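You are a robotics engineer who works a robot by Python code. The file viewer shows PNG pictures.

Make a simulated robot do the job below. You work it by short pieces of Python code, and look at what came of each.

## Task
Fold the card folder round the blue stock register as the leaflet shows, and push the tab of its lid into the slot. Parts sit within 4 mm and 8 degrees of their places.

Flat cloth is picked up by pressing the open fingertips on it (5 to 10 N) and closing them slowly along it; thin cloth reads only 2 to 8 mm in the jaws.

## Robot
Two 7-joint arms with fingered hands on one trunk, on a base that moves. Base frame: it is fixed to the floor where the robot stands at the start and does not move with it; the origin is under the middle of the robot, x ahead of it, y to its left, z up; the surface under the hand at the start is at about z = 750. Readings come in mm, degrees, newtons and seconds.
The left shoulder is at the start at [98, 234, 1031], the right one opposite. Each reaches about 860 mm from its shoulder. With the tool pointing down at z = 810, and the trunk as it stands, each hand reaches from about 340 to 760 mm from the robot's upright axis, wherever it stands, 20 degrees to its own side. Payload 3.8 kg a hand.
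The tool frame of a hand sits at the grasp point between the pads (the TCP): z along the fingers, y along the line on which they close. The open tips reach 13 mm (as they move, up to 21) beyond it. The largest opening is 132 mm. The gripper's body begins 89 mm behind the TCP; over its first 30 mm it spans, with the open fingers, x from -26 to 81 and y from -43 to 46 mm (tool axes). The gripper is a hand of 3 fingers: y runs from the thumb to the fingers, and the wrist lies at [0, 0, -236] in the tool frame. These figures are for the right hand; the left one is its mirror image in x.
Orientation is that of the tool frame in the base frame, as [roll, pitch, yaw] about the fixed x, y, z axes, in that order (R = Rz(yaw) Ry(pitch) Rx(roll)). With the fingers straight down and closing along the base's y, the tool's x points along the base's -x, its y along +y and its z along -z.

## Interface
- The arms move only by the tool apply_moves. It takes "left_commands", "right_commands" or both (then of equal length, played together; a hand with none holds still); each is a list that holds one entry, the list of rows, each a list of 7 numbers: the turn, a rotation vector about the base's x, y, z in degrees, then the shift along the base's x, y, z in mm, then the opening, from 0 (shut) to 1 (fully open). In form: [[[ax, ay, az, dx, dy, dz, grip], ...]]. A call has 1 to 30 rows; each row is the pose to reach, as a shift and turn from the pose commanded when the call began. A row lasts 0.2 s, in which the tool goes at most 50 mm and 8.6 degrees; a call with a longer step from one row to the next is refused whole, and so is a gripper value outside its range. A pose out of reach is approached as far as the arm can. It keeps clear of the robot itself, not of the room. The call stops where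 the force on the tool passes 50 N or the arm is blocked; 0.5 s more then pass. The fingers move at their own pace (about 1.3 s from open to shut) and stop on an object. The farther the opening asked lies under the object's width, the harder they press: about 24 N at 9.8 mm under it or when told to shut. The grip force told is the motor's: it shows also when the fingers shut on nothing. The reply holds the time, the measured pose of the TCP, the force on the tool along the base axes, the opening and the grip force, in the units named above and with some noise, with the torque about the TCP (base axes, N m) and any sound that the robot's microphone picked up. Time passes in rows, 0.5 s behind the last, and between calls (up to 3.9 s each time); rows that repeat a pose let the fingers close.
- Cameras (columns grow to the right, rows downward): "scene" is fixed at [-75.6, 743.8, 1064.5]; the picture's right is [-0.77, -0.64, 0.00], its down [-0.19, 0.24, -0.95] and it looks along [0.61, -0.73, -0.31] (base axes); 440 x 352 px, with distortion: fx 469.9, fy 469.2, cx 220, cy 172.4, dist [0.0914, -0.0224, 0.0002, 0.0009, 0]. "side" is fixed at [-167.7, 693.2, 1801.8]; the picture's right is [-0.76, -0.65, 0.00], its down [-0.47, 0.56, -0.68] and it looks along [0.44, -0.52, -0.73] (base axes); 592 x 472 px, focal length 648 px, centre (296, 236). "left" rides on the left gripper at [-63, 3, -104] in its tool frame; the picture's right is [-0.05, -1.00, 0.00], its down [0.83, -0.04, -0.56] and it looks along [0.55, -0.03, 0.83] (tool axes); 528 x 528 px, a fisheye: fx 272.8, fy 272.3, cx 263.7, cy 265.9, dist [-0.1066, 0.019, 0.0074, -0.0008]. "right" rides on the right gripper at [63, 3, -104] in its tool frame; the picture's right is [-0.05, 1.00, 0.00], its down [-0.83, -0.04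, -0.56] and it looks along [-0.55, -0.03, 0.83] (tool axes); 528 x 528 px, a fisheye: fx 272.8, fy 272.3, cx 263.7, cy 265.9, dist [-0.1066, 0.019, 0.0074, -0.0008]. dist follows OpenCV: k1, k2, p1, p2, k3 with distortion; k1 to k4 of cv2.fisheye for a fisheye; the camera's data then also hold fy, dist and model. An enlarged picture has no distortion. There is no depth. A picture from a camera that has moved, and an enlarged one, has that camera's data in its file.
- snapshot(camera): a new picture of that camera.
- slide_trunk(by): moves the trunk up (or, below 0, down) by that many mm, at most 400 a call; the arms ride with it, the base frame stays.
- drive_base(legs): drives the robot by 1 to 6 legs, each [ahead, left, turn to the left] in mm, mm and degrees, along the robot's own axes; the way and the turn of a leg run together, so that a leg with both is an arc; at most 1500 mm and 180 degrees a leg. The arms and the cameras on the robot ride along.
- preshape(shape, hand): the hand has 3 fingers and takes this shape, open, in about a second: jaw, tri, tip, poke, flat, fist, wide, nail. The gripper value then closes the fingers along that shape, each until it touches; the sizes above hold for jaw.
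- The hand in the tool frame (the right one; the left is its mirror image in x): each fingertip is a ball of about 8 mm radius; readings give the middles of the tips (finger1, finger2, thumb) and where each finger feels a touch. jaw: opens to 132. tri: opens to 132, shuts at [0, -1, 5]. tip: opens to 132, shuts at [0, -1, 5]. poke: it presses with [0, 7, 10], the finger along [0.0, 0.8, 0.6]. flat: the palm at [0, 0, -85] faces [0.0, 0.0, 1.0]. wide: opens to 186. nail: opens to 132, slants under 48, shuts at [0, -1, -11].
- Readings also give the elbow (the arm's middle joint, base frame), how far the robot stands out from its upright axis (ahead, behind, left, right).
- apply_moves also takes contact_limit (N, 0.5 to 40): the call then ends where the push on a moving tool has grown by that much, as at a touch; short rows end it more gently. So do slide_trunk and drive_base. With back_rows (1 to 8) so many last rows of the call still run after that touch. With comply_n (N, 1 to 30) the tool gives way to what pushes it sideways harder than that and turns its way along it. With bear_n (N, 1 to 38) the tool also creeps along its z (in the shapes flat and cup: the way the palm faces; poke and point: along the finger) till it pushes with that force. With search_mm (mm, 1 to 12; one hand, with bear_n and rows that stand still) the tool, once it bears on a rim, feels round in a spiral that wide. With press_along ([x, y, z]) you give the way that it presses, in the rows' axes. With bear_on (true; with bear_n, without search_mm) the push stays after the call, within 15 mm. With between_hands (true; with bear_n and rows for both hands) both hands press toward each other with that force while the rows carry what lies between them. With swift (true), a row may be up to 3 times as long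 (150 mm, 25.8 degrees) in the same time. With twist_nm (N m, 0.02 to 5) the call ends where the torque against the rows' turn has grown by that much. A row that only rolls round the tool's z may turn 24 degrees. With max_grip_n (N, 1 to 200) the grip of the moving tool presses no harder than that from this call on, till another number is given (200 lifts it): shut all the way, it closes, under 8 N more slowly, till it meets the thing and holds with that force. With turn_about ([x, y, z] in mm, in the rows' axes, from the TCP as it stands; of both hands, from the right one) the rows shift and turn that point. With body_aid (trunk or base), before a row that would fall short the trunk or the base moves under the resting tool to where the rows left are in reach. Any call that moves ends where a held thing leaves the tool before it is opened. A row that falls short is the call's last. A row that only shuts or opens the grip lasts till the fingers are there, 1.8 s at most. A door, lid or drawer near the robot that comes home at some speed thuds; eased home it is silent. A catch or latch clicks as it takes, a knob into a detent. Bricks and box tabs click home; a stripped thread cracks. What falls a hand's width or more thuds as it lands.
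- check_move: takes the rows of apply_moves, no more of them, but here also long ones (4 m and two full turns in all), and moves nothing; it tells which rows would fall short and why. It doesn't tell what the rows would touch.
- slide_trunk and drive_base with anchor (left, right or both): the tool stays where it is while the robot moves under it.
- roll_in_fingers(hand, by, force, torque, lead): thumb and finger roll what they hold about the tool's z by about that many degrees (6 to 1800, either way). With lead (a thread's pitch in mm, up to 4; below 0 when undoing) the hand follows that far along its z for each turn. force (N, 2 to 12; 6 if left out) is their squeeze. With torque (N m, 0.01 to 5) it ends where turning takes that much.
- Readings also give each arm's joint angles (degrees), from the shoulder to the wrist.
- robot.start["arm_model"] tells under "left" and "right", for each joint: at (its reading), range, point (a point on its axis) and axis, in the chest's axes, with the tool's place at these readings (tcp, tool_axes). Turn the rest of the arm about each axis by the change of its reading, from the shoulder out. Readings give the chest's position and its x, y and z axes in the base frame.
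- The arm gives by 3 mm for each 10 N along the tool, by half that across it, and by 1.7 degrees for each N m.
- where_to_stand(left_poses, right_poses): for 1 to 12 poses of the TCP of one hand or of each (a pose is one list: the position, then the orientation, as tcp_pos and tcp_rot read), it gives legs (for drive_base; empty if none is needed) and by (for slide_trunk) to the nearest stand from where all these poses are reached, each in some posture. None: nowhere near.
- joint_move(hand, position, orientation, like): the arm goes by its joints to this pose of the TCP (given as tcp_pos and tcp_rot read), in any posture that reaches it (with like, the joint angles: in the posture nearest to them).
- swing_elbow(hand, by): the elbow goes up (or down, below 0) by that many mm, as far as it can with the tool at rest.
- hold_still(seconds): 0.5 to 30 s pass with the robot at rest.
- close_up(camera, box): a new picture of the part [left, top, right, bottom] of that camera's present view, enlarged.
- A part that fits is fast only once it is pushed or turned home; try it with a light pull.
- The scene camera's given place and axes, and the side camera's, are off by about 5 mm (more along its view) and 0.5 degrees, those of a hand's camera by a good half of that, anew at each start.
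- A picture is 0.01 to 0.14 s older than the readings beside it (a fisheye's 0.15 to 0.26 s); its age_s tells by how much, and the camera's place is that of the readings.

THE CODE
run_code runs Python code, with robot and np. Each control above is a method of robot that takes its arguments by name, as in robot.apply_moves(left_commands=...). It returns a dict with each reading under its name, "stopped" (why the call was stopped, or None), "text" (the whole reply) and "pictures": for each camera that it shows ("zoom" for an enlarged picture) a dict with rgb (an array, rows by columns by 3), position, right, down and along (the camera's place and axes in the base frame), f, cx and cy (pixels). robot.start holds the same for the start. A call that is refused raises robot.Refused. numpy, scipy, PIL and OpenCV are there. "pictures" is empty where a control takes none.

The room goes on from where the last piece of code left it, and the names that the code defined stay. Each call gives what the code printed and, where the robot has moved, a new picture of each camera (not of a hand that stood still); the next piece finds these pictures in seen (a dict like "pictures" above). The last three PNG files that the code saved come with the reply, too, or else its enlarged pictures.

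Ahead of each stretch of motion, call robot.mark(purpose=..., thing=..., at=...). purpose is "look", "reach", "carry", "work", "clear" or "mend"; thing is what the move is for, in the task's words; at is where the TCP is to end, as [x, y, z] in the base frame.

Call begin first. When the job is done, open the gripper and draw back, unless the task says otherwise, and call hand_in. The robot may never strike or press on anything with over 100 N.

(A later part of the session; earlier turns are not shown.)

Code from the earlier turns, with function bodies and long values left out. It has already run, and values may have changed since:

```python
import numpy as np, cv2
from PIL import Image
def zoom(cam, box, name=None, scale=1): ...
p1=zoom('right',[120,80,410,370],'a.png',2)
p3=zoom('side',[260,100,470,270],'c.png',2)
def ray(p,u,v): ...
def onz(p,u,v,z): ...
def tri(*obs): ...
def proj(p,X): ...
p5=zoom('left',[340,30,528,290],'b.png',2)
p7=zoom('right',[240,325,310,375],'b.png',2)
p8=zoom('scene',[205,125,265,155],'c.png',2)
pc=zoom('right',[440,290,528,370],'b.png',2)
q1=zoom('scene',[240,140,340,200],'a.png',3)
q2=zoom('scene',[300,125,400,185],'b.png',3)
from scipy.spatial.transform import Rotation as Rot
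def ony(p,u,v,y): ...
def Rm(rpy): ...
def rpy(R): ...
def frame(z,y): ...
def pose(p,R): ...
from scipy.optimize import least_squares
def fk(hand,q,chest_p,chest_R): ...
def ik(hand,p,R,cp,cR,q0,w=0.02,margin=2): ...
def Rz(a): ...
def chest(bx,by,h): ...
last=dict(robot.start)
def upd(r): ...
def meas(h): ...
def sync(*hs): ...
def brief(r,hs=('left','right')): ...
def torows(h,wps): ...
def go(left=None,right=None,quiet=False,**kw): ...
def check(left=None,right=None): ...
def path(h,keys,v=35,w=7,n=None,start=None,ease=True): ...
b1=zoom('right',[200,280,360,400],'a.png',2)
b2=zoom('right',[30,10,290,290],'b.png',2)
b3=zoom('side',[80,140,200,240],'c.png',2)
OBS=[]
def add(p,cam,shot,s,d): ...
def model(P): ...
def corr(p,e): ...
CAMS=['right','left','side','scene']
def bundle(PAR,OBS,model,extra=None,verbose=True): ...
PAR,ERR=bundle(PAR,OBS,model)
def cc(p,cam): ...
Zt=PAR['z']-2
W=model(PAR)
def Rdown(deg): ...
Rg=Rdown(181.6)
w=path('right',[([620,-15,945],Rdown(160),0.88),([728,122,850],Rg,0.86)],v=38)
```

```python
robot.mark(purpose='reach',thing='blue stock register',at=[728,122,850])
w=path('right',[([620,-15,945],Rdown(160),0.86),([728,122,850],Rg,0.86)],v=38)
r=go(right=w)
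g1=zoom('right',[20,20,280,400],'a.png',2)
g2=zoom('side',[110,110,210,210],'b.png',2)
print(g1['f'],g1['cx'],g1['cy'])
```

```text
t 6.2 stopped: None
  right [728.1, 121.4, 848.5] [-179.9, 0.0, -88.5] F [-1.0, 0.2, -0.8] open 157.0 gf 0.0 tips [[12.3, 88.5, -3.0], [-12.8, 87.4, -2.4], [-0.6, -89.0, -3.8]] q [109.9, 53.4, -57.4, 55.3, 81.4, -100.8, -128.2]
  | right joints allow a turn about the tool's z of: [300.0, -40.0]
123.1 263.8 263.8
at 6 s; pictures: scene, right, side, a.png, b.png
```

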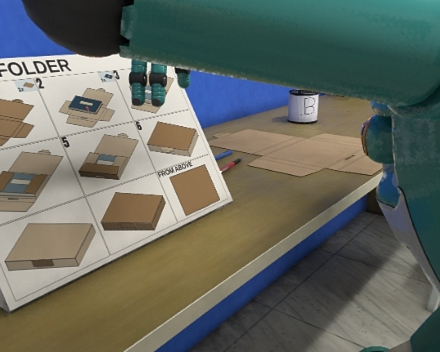

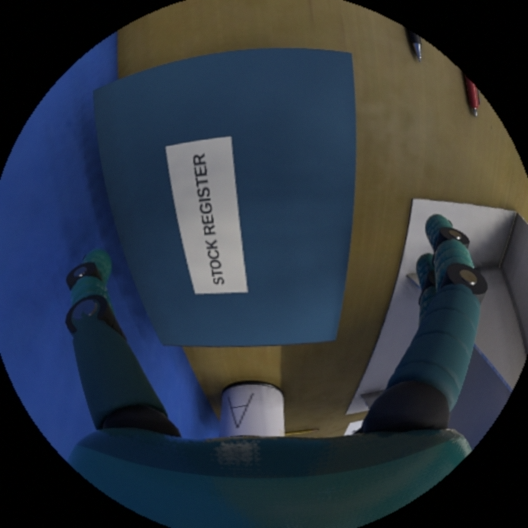

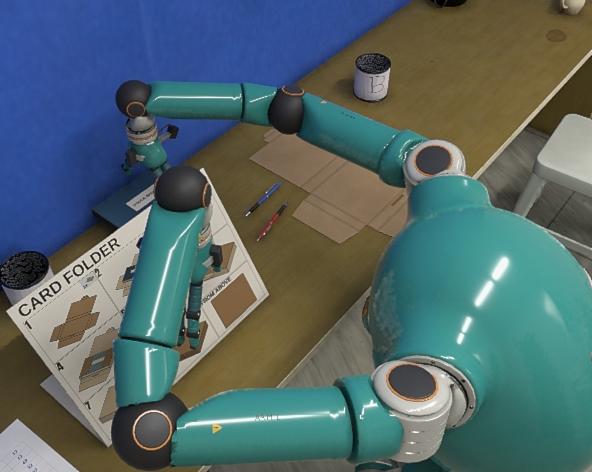

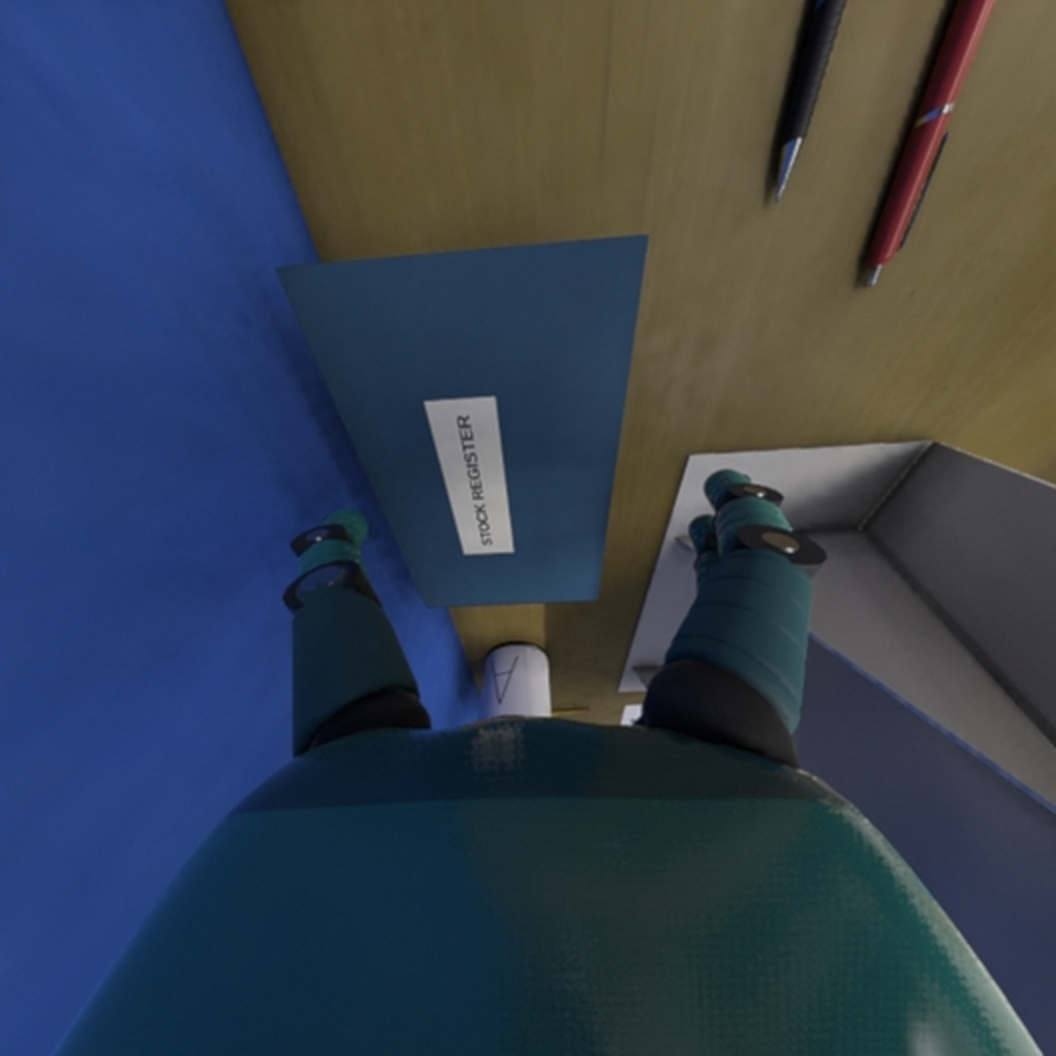

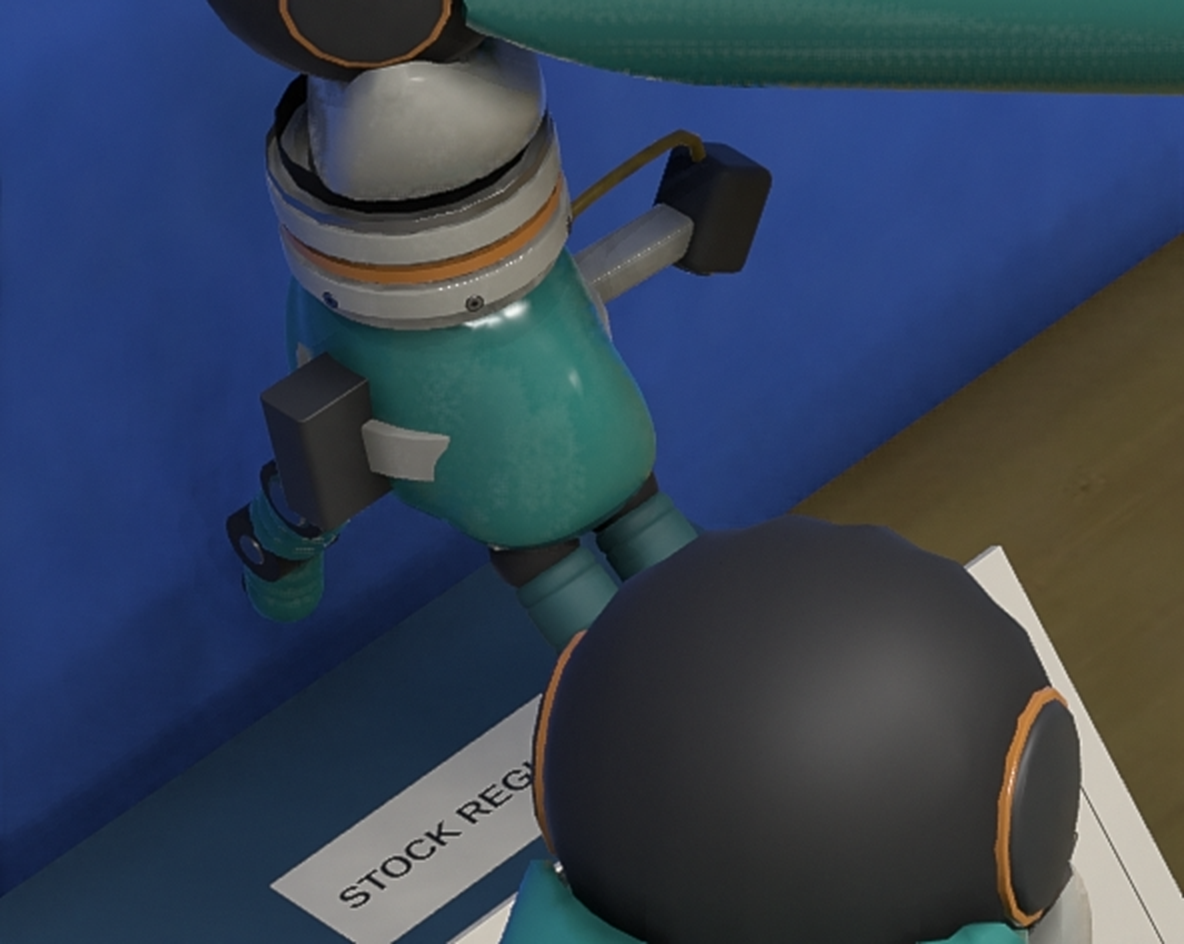

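```python
add(g1,'right','r2',2,dict(K_br_t=(276,268),K_fr_t=(648,235),K_fl_t=(598,600),K_bl_t=(428,606)))
add(b1,'right','r1',2,dict(Lb_fr=(331,525),Lb_fl=(623,606),Lb_bl=(574,668),Lb_br=(291,594)))
add(g1,'right','r2',2,dict(Lb_fr=(495,396),Lb_fl=(514,552),Lb_bl=(464,554),Lb_br=(424,401)))
add(b3,'side','s',2,dict(Lb_bl=(459,603),Lb_fl=(563,672)))
PAR.update(lx=10,la=18,lb=50,ly=0)
model0=model
def model(P):
    W=model0(P); R=Rz(P['kth'])
    for t,m in ((-1,'f'),(1,'b')):
        for s,n in ((1,'l'),(-1,'r')):
            W['Lb_'+m+n]=np.array([P['kx'],P['ky'],P['kz']])+R@[P['lx']+t*P['la'],P['ly']+s*P['lb'],0.2]
    return W
PAR,ERR=bundle(PAR,OBS,model)
Zt=PAR['z']-2
G=cc(g1,'right')
print('wall',onz(G,223/2,0,Zt),onz(G,320/2,259/2,Zt),onz(G,449/2,609/2,Zt),onz(cc(b1,'right'),135/2,511/2,Zt),onz(cc(b1,'right'),755/2,681/2,Zt),onz(cc(b3,'side'),0,918/2,Zt),onz(cc(b3,'side'),1184/2,83/2,Zt))
W=model(PAR); print({k:v for k,v in W.items() if k.startswith('K') and k.endswith('t')})
def tips(h):
    p,R=meas(h); return np.array([p+R@t for t in np.array(last[h+'_fingertips'])])
print(tips('right'))
g3=zoom('right',[50,220,150,350],'a.png',2)
im=np.array(Image.open('a.png')); G3=cc(g3,'right'); c=proj(G3,tips('right')[2])*2
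d=np.linalg.norm(tips('right')[2]-G3['position'])
p_,R_=meas('right')
for dy in (-8,8): cv2.circle(im,tuple((proj(G3,tips('right')[2]+R_[:,1]*dy)*2).astype(int)),3,(255,255,0),-1)
cv2.circle(im,tuple(c.astype(int)),3,(255,0,0),-1); Image.fromarray(im).save('a.png')
```

```text
{'x': (450.4, 1.1), 'y': (-280.7, 1.3), 'th': (1.3, 0.1), 'z': (748.5, 1.9), 'a': (81.3, 0.3), 'b': (110.5, 0.4), 'sw': (27.7, 0.5), 'sf': (58.0, 0.5), 'se': (68.3, 0.3), 'fw': (31.0, 0.4), 'ff': (68.1, 0.5), 'fe': (98.4, 0.4), 'dw': (32.6, 1.2), 'dl': (165.8, 1.3), 'de': (110.4, 0.5), 't1': (19.9, 0.3), 'tw': (32.1, 0.2), 'g1': (14.0, 0.4), 'gw': (21.9, 0.2), 'ge': (17.0, 0.2), 's0': (6.0, 0.3), 's1': (12.7, 0.4), 'sl': (23.8, 0.2), 'kx': (746.7, 1.2), 'ky': (125.8, 1.0), 'kth': (1.8, 0.1), 'kz': (810.2, 1.9), 'ka': (73.5, 0.4), 'kb': (104.3, 0.4), 'kh': (18.6, 0.5), 'lx': (10.8, 0.3), 'la': (18.0, 0.2), 'lb': (50.2, 0.3), 'ly': (-3.6, 0.3)}
right [0.97, -0.6, 1.37, 0.13, -0.07, -0.07]
left [-2.52, 1.17, -3.41, -0.02, 0.02, -0.05]
side [-3.61, 1.3, -11.15, -0.28, -0.05, -0.24]
scene [5.96, 5.38, -7.39, -0.11, 0.14, 0.26]
rms 0.7526596699420933 [('c', 'b_br', [-3.6, 0.1])]
wall [845.4 -67.3 746.5] [842.    6.3 746.5] [830.4 314.8 746.5] [839.9  31.9 746.5] [833.6 295.5 746.5] [832.8 277.9 746.5] [ 843.8 -116.6  746.5]
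{'K_fl_t': array([669.8, 227.7, 810.2]), 'K_fr_t': array([676.6,  19.2, 810.2]), 'K_bl_t': array([816.8, 232.4, 810.2]), 'K_br_t': array([823.5,  23.9, 810.2])}
[[639.9 106.8 851.3]
 [640.4 131.9 850.7]
 [817.  124.3 852.5]]
at 6 s; pictures: a.png
```

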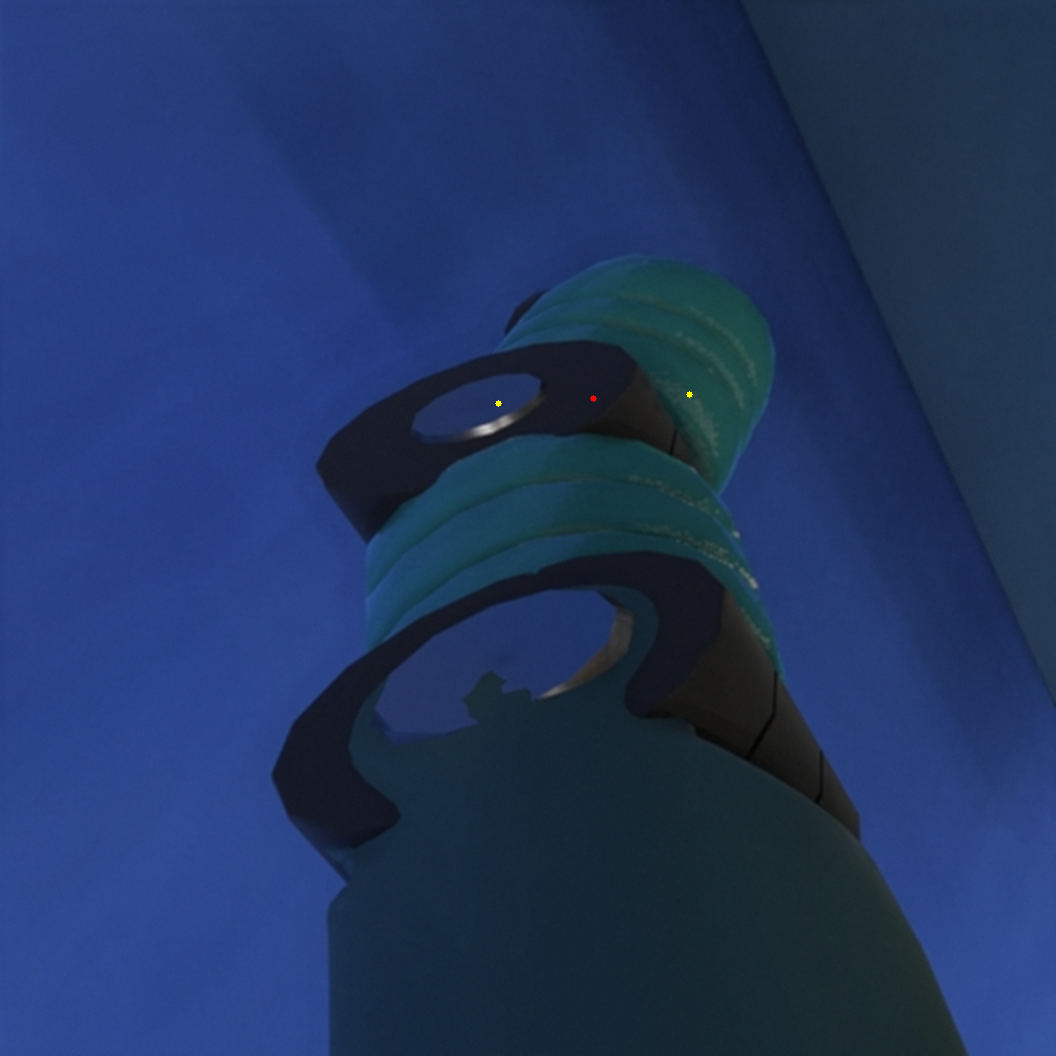

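```python
g4=zoom('right',[390,190,490,320],'b.png',2)
im=np.array(Image.open('b.png')); G4=cc(g4,'right')
for i in (0,1):
    c=proj(G4,tips('right')[i])*2; print(c)
    for dy in (-8,8): cv2.circle(im,tuple((proj(G4,tips('right')[i]+R_[:,1]*dy)*2).astype(int)),3,(255,255,0),-1)
    cv2.circle(im,tuple(c.astype(int)),3,(255,0,0),-1)
Image.fromarray(im).save('b.png')
print(g3['f'],g3['cx'],g3['cy'],g4['f'],g4['cx'],g4['cy'])
print(R_.T@(g4['position']-p_), R_.T@(seen['right']['position']-p_))
im=np.array(Image.fromarray(g2['rgb']).resize((1184,944)))
G2=cc(g2,'side'); c=proj(G2,tips('right')[2])*2; cv2.circle(im,tuple(c.astype(int)),3,(255,0,0),-1); print(c, proj(g2,tips('right')[2])*2)
Image.fromarray(im[400:750,150:550]).resize((1200,1050)).save('c.png')
```

```text
[386.1 417.5]
[261.3 666.4]
718.9 853.7 182.8 657.8 -337.8 308.7
[  62.2    4.4 -101.7] [  62.2    4.4 -101.7]
[281.6 563. ] [246.3 601.3]
at 6 s; pictures: b.png, c.png
```

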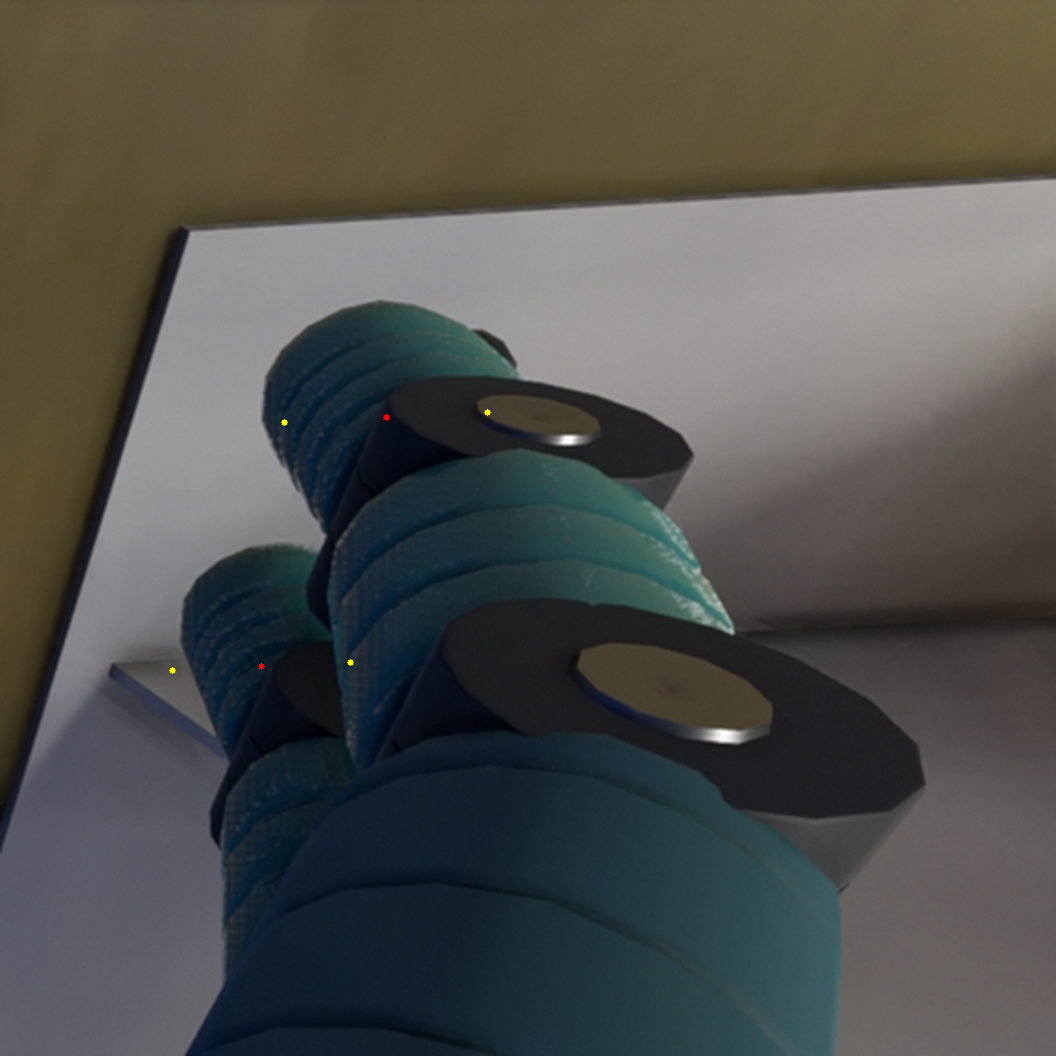

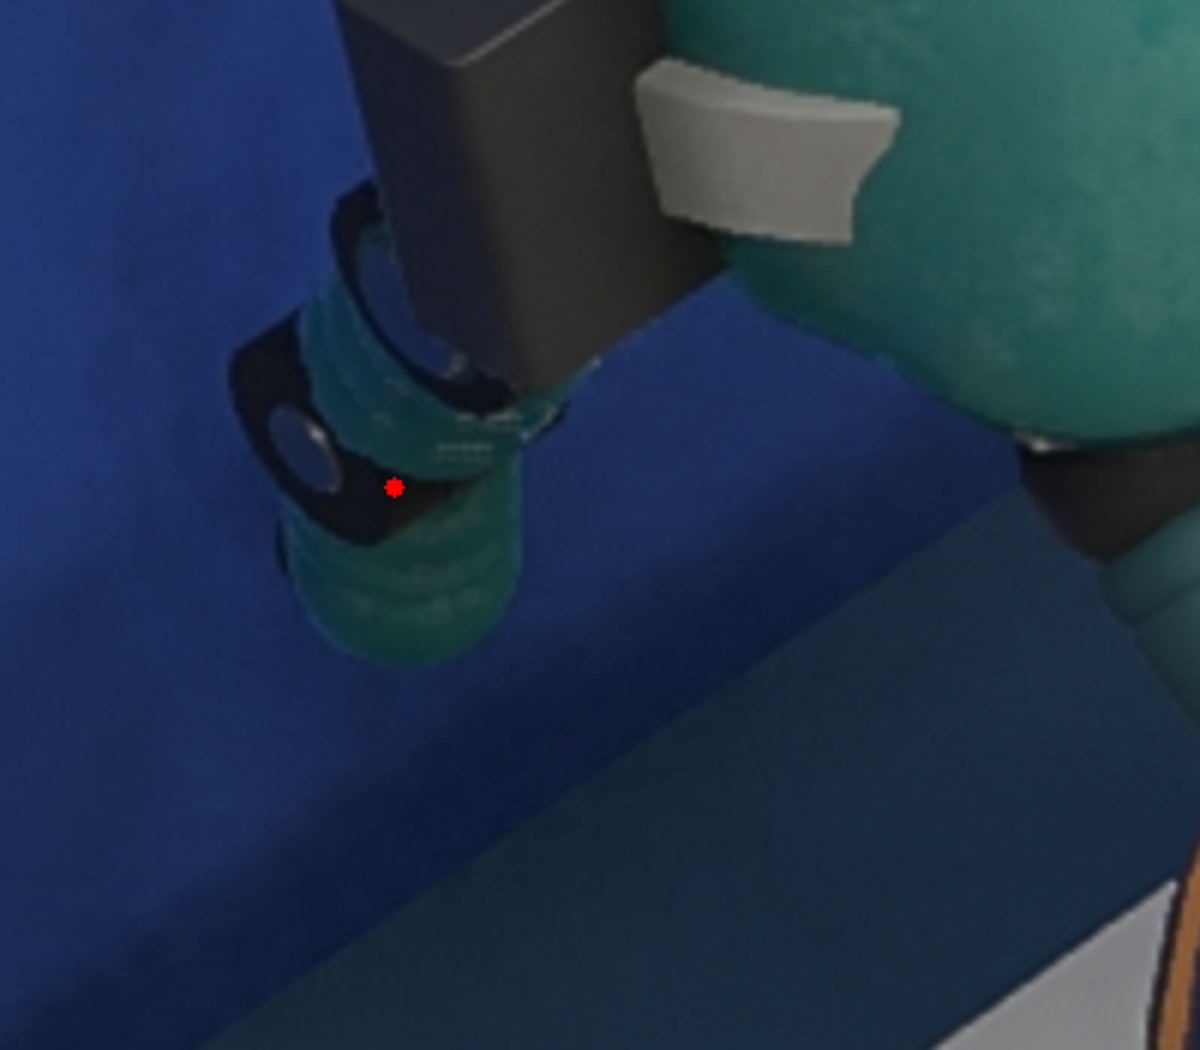

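```python
FIX={}
T=tips('right')
# TCP from the camera's place (less noisy mean of both)
FIX['t2_f1'],FIX['t2_f2'],FIX['t2_th']=T+np.array([0,0,0.7])
add(g3,'right','r2',2,dict(t2_th=(652,368)))
add(g4,'right','r2',2,dict(t2_f1=(384,407),t2_f2=(282,638)))
add(g2,'side','s',2,dict(t2_th=(285,583)))
model1=model
def model(P):
    W=model1(P); W.update(FIX); return W
PAR,ERR=bundle(PAR,OBS,model)
Zt=PAR['z']-2
G=cc(g1,'right')
print('wall',onz(G,223/2,0,Zt),onz(G,320/2,259/2,Zt),onz(G,449/2,609/2,Zt),onz(cc(b1,'right'),135/2,511/2,Zt),onz(cc(b1,'right'),755/2,681/2,Zt),onz(cc(b3,'side'),0,918/2,Zt),onz(cc(b3,'side'),1184/2,83/2,Zt))
W=model(PAR); print({k:v for k,v in W.items() if k.startswith('K') and k.endswith('t')})
```

```text
{'x': (452.4, 0.7), 'y': (-282.0, 0.7), 'th': (1.3, 0.1), 'z': (751.1, 0.9), 'a': (81.5, 0.2), 'b': (110.8, 0.3), 'sw': (27.8, 0.5), 'sf': (58.2, 0.5), 'se': (68.5, 0.2), 'fw': (31.1, 0.4), 'ff': (68.3, 0.5), 'fe': (98.6, 0.4), 'dw': (32.7, 1.2), 'dl': (166.5, 1.2), 'de': (110.9, 0.5), 't1': (20.0, 0.3), 'tw': (32.2, 0.2), 'g1': (14.1, 0.4), 'gw': (22.0, 0.2), 'ge': (17.1, 0.2), 's0': (6.0, 0.3), 's1': (12.7, 0.4), 'sl': (23.9, 0.2), 'kx': (749.0, 0.4), 'ky': (125.8, 0.4), 'kth': (1.8, 0.1), 'kz': (814.0, 0.6), 'ka': (73.6, 0.3), 'kb': (104.4, 0.3), 'kh': (18.8, 0.5), 'lx': (10.8, 0.3), 'la': (18.0, 0.2), 'lb': (50.1, 0.2), 'ly': (-3.6, 0.3)}
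right [-0.71, 2.2, -1.13, 0.12, -0.07, -0.09]
left [-2.36, 1.39, -7.47, -0.01, 0.03, -0.05]
side [-2.96, -0.19, -14.93, -0.21, -0.11, -0.18]
scene [5.02, 2.47, -9.98, -0.1, 0.11, 0.26]
rms 0.9678970762191486 [('s', 'b_br', [-2.6, 0.3]), ('s', 'Rc_f', [1.8, -2.6]), ('c', 'b_br', [-3.6, 0.2]), ('r2', 'K_fr_t', [2.7, -1.6]), ('r2', 't2_f1', [0.5, -3.2]), ('r2', 't2_f2', [-7.0, 2.1]), ('s', 't2_th', [2.5, -2.6])]
wall [847.8 -66.9 749.1] [844.4   7.  749.1] [832.6 317.1 749.1] [842.9  31.2 749.1] [836.4 295.6 749.1] [836.5 277.4 749.1] [ 847.5 -118.3  749.1]
{'K_fl_t': array([672.1, 227.7, 814. ]), 'K_fr_t': array([678.8,  19.1, 814. ]), 'K_bl_t': array([819.2, 232.4, 814. ]), 'K_br_t': array([825.9,  23.8, 814. ])}
at 6 s; pictures: none, as the robot has not moved
```

```python
def tool_on_x(p,cam,h,u,v,x):
    P,R=meas(h); o,d=ray(cc(p,cam),u,v); o=R.T@(o-P); d=R.T@d
    return o+d*(x-o[0])/d[0]
for nm,uv in dict(j3=(480,405),j3out=(318,467),j3in=(635,362),j2=(503,668),j2out=(273,775),j2in=(722,592),nail=(520,305)).items():
    print('thumb',nm,tool_on_x(g3,'right','right',uv[0]/2,uv[1]/2,4 if nm=='nail' else 11))
for nm,uv in dict(j3=(540,417),j3out=(692,455),j3in=(388,405),j2=(675,688),j2out=(924,780),j2in=(442,640),nail=(500,342)).items():
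    print('f1',nm,tool_on_x(g4,'right','right',uv[0]/2,uv[1]/2,16 if nm=='nail' else 22))
```

```text
thumb j3 [ 11.  -79.4 -26.9]
thumb j3out [ 11.  -85.1 -33.1]
thumb j3in [ 11.  -71.9 -22.4]
thumb j2 [ 11.  -60.3 -51.5]
thumb j2out [ 11.  -66.7 -58.1]
thumb j2in [ 11.  -51.9 -46.3]
thumb nail [  4.  -98.6  -1.1]
f1 j3 [ 22.   77.9 -28.2]
f1 j3out [ 22.   82.4 -33.9]
f1 j3in [ 22.   70.4 -25.5]
f1 j2 [ 22.   63.4 -55.6]
f1 j2out [ 22.   67.8 -62.3]
f1 j2in [ 22.   56.  -51.2]
f1 nail [16.  96.3 -3.1]
at 6 s; pictures: none, as the robot has not moved
```

```python
Rg=Rdown(181.8)
robot.mark(purpose='reach',thing='blue stock register',at=[737.5,125.5,806.5])
K=[[733,123.5,842],[738,125,833],[740,125.5,824],[740.2,125.5,819],[740,125.5,816],[738,125.5,814.6],[736,125.5,813.5],[736.8,125.5,810.5],[737.3,125.5,806.5]]
r=go(right=[(np.array(k,float),Rg,0.86) for k in K],contact_limit=10)
print(tips('right'))
g5=zoom('right',[40,60,260,380],'a.png',2)
g6=zoom('side',[90,130,190,230],'b.png',2)
```

```text
t 9.1 stopped: None
  right [738.0, 125.6, 806.2] [-179.4, 0.1, -88.1] F [3.3, -0.3, 2.1] open 159.8 gf 0.0 tips [[12.3, 88.5, -3.0], [-12.8, 87.4, -2.4], [0.7, -91.5, -5.8]] q [106.9, 50.9, -57.8, 52.0, 79.3, -96.3, -130.5]
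  | right_touch: [-, -, [0.4, -84.0, -7.3]]
  | right joints allow a turn about the tool's z of: [300.0, -40.0]
[[649.9 110.4 808.3]
 [650.2 135.5 807.7]
 [829.4 127.9 813. ]]
at 9 s; pictures: scene, right, side, a.png, b.png
```

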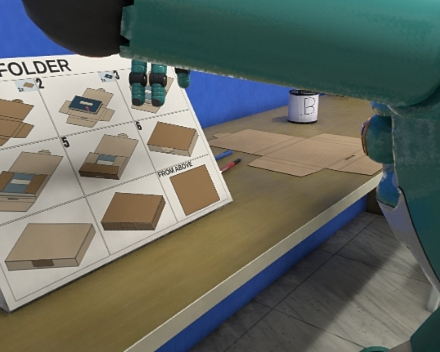

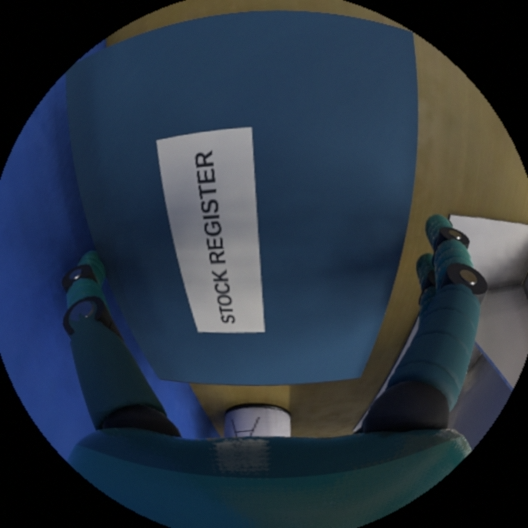

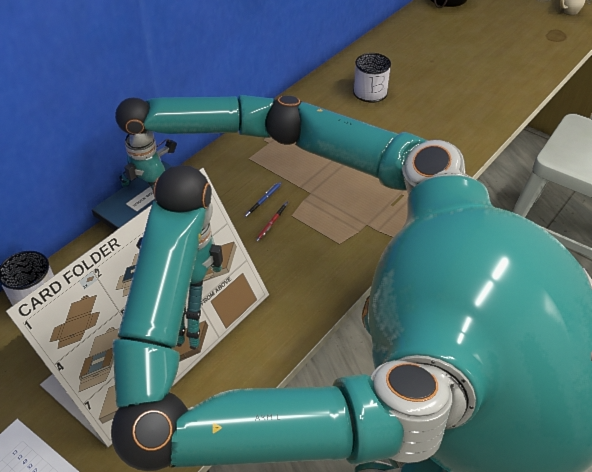

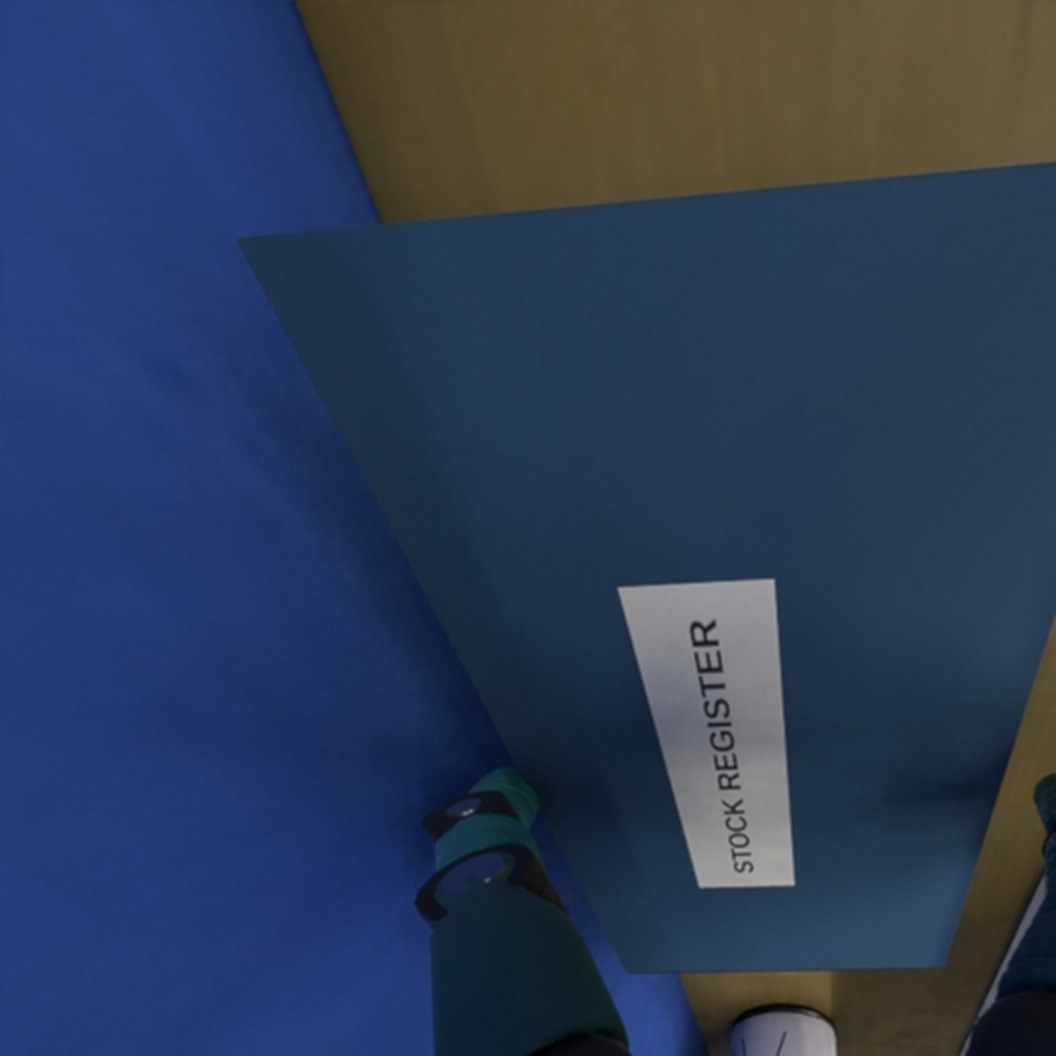

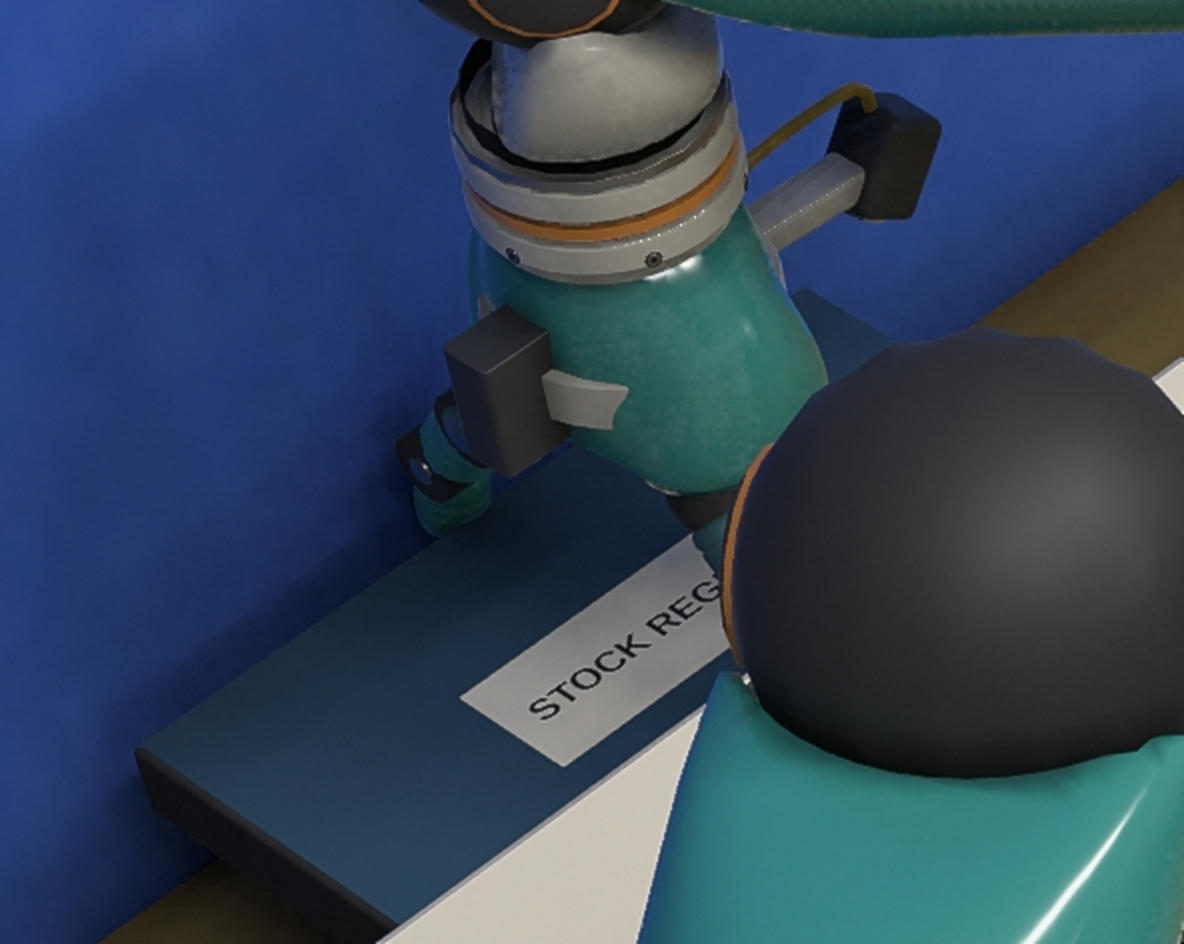

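```python
robot.mark(purpose='reach',thing='blue stock register',at=[742,125.7,806])
r=go(right=[(np.array([738,125.5,805.5]),Rg,0.80),(np.array([740,125.6,805.5]),Rg,0.74),(np.array([742,125.7,805.8]),Rg,0.68),(np.array([742,125.7,805.8]),Rg,0.68),(np.array([742,125.7,805.8]),Rg,0.68)])
print(tips('right'))
g6=zoom('side',[90,130,190,230],'b.png',2)
```

```text
t 10.4 stopped: None
  right [740.7, 126.3, 808.0] [-179.3, 0.1, -88.2] F [-4.6, -1.5, 6.4] open 140.4 gf 24.5 tips [[12.0, 75.9, 3.1], [-12.2, 77.1, 2.9], [0.3, -84.0, -1.4]] q [107.4, 50.3, -57.9, 50.2, 79.1, -96.2, -131.5]
  | right_touch: [[12.1, 70.4, -7.2], [-10.2, 69.8, -8.5], [0.2, -78.6, -5.7]]
  | right joints allow a turn about the tool's z of: [310.0, -40.0]
[[665.3 111.9 804. ]
 [663.3 136.1 804.2]
 [824.6 128.6 810.4]]
at 10 s; pictures: scene, right, side, b.png
```

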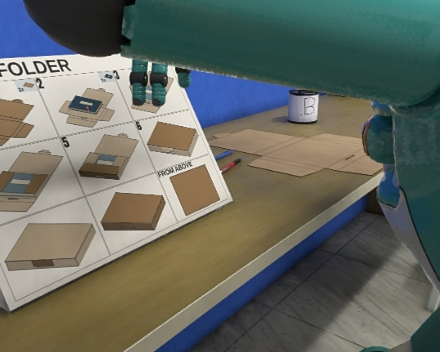

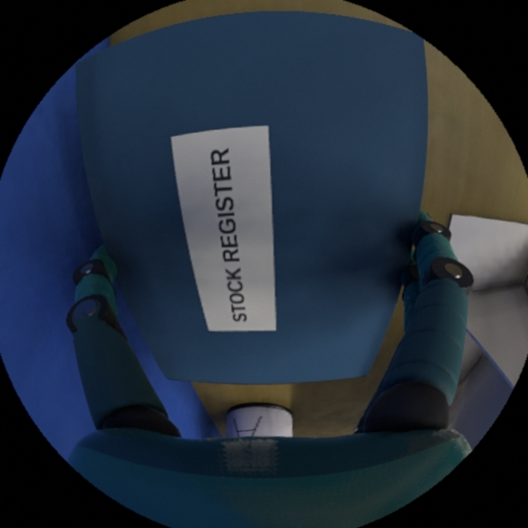

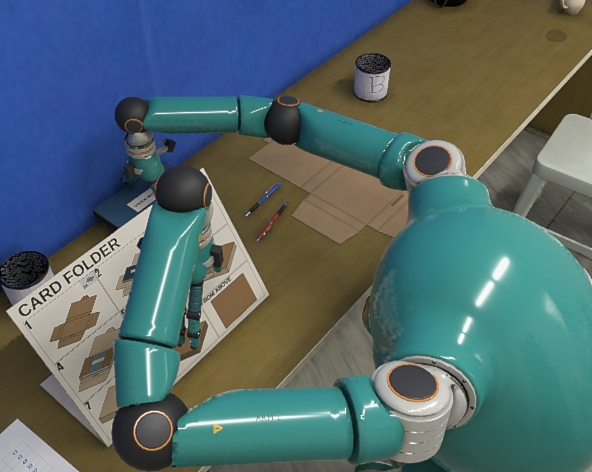

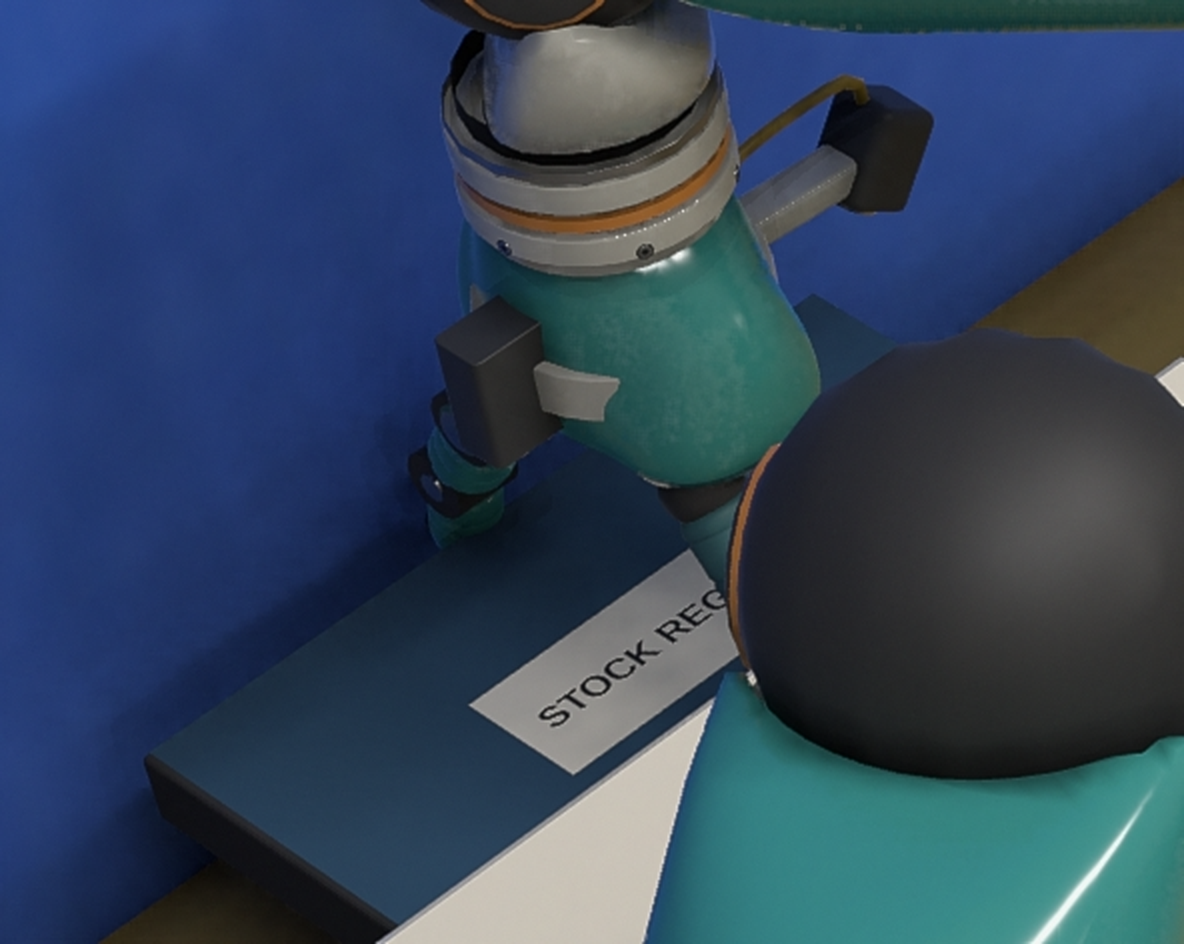

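```python
robot.mark(purpose='carry',thing='blue stock register',at=[735,95,835])
K=[[741.5,125.7,809],[741,125.7,813],[740,125,818],[739,122,824],[738,114,830],[736,103,834],[735,95,835]]
r=go(right=[(np.array(k,float),Rg,0.68) for k in K])
print(tips('right'))
Rp=Rdown(181.3)
w=path('right',[([690,-50,840],Rg,0.68),([560,-215,830],Rp,0.68),([455,-282,790],Rp,0.68),([455,-282,760],Rp,0.68)],v=35)
c=check(right=w)
```

```text
t 12.2 stopped: None
  right [734.5, 94.3, 834.4] [-179.8, 0.0, -88.1] F [-0.2, 0.4, -4.0] open 137.6 gf 24.6 tips [[13.0, 75.5, 4.5], [-11.6, 76.1, 4.0], [0.2, -84.9, -1.9]] q [107.7, 57.5, -58.0, 58.6, 82.9, -99.1, -129.5]
  | right_touch: [[12.0, 70.5, -6.8], [-11.1, 70.3, -7.5], [-0.3, -77.5, -4.8]]
  | right joints allow a turn about the tool's z of: [300.0, -40.0]
[[659.5  78.8 829.6]
 [658.1 103.4 830.1]
 [819.4  96.9 836.6]]
every row is in reach
right fingertips at the last pose, as now bent (base frame): [[379.0, -296.0, 755.0], [378.0, -272.0, 755.0], [539.0, -280.0, 761.0]]
at 12 s; pictures: scene, right, side
```

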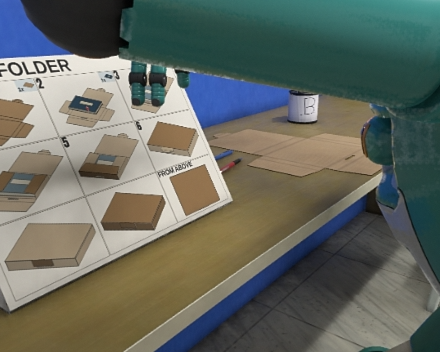

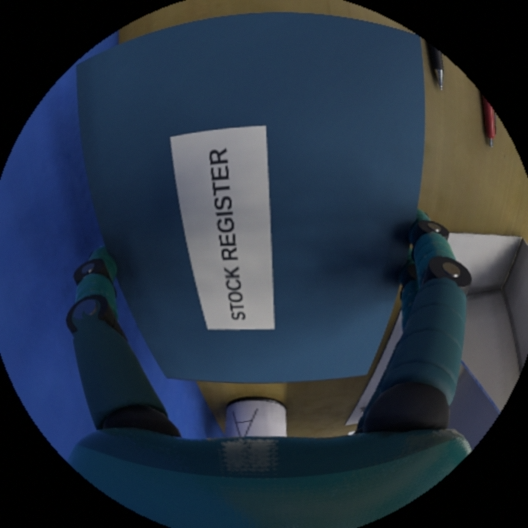

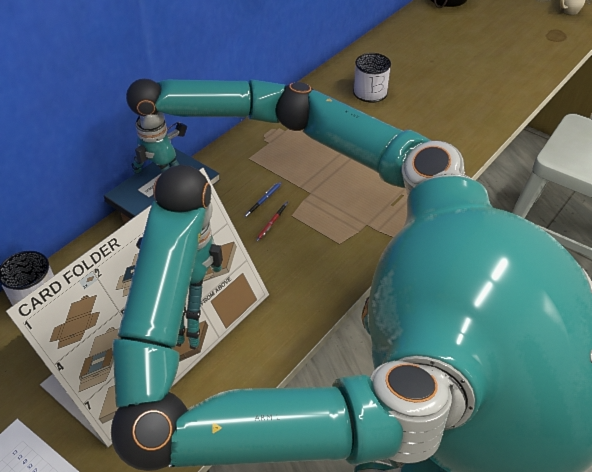

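```python
l3=zoom('scene',[120,66,180,116],'a.png',3)
l4=zoom('side',[60,330,135,400],'b.png',2)
l4b=zoom('scene',[0,145,72,215],'c.png',3)
```

```text
at 12 s; pictures: a.png, b.png, c.png
```

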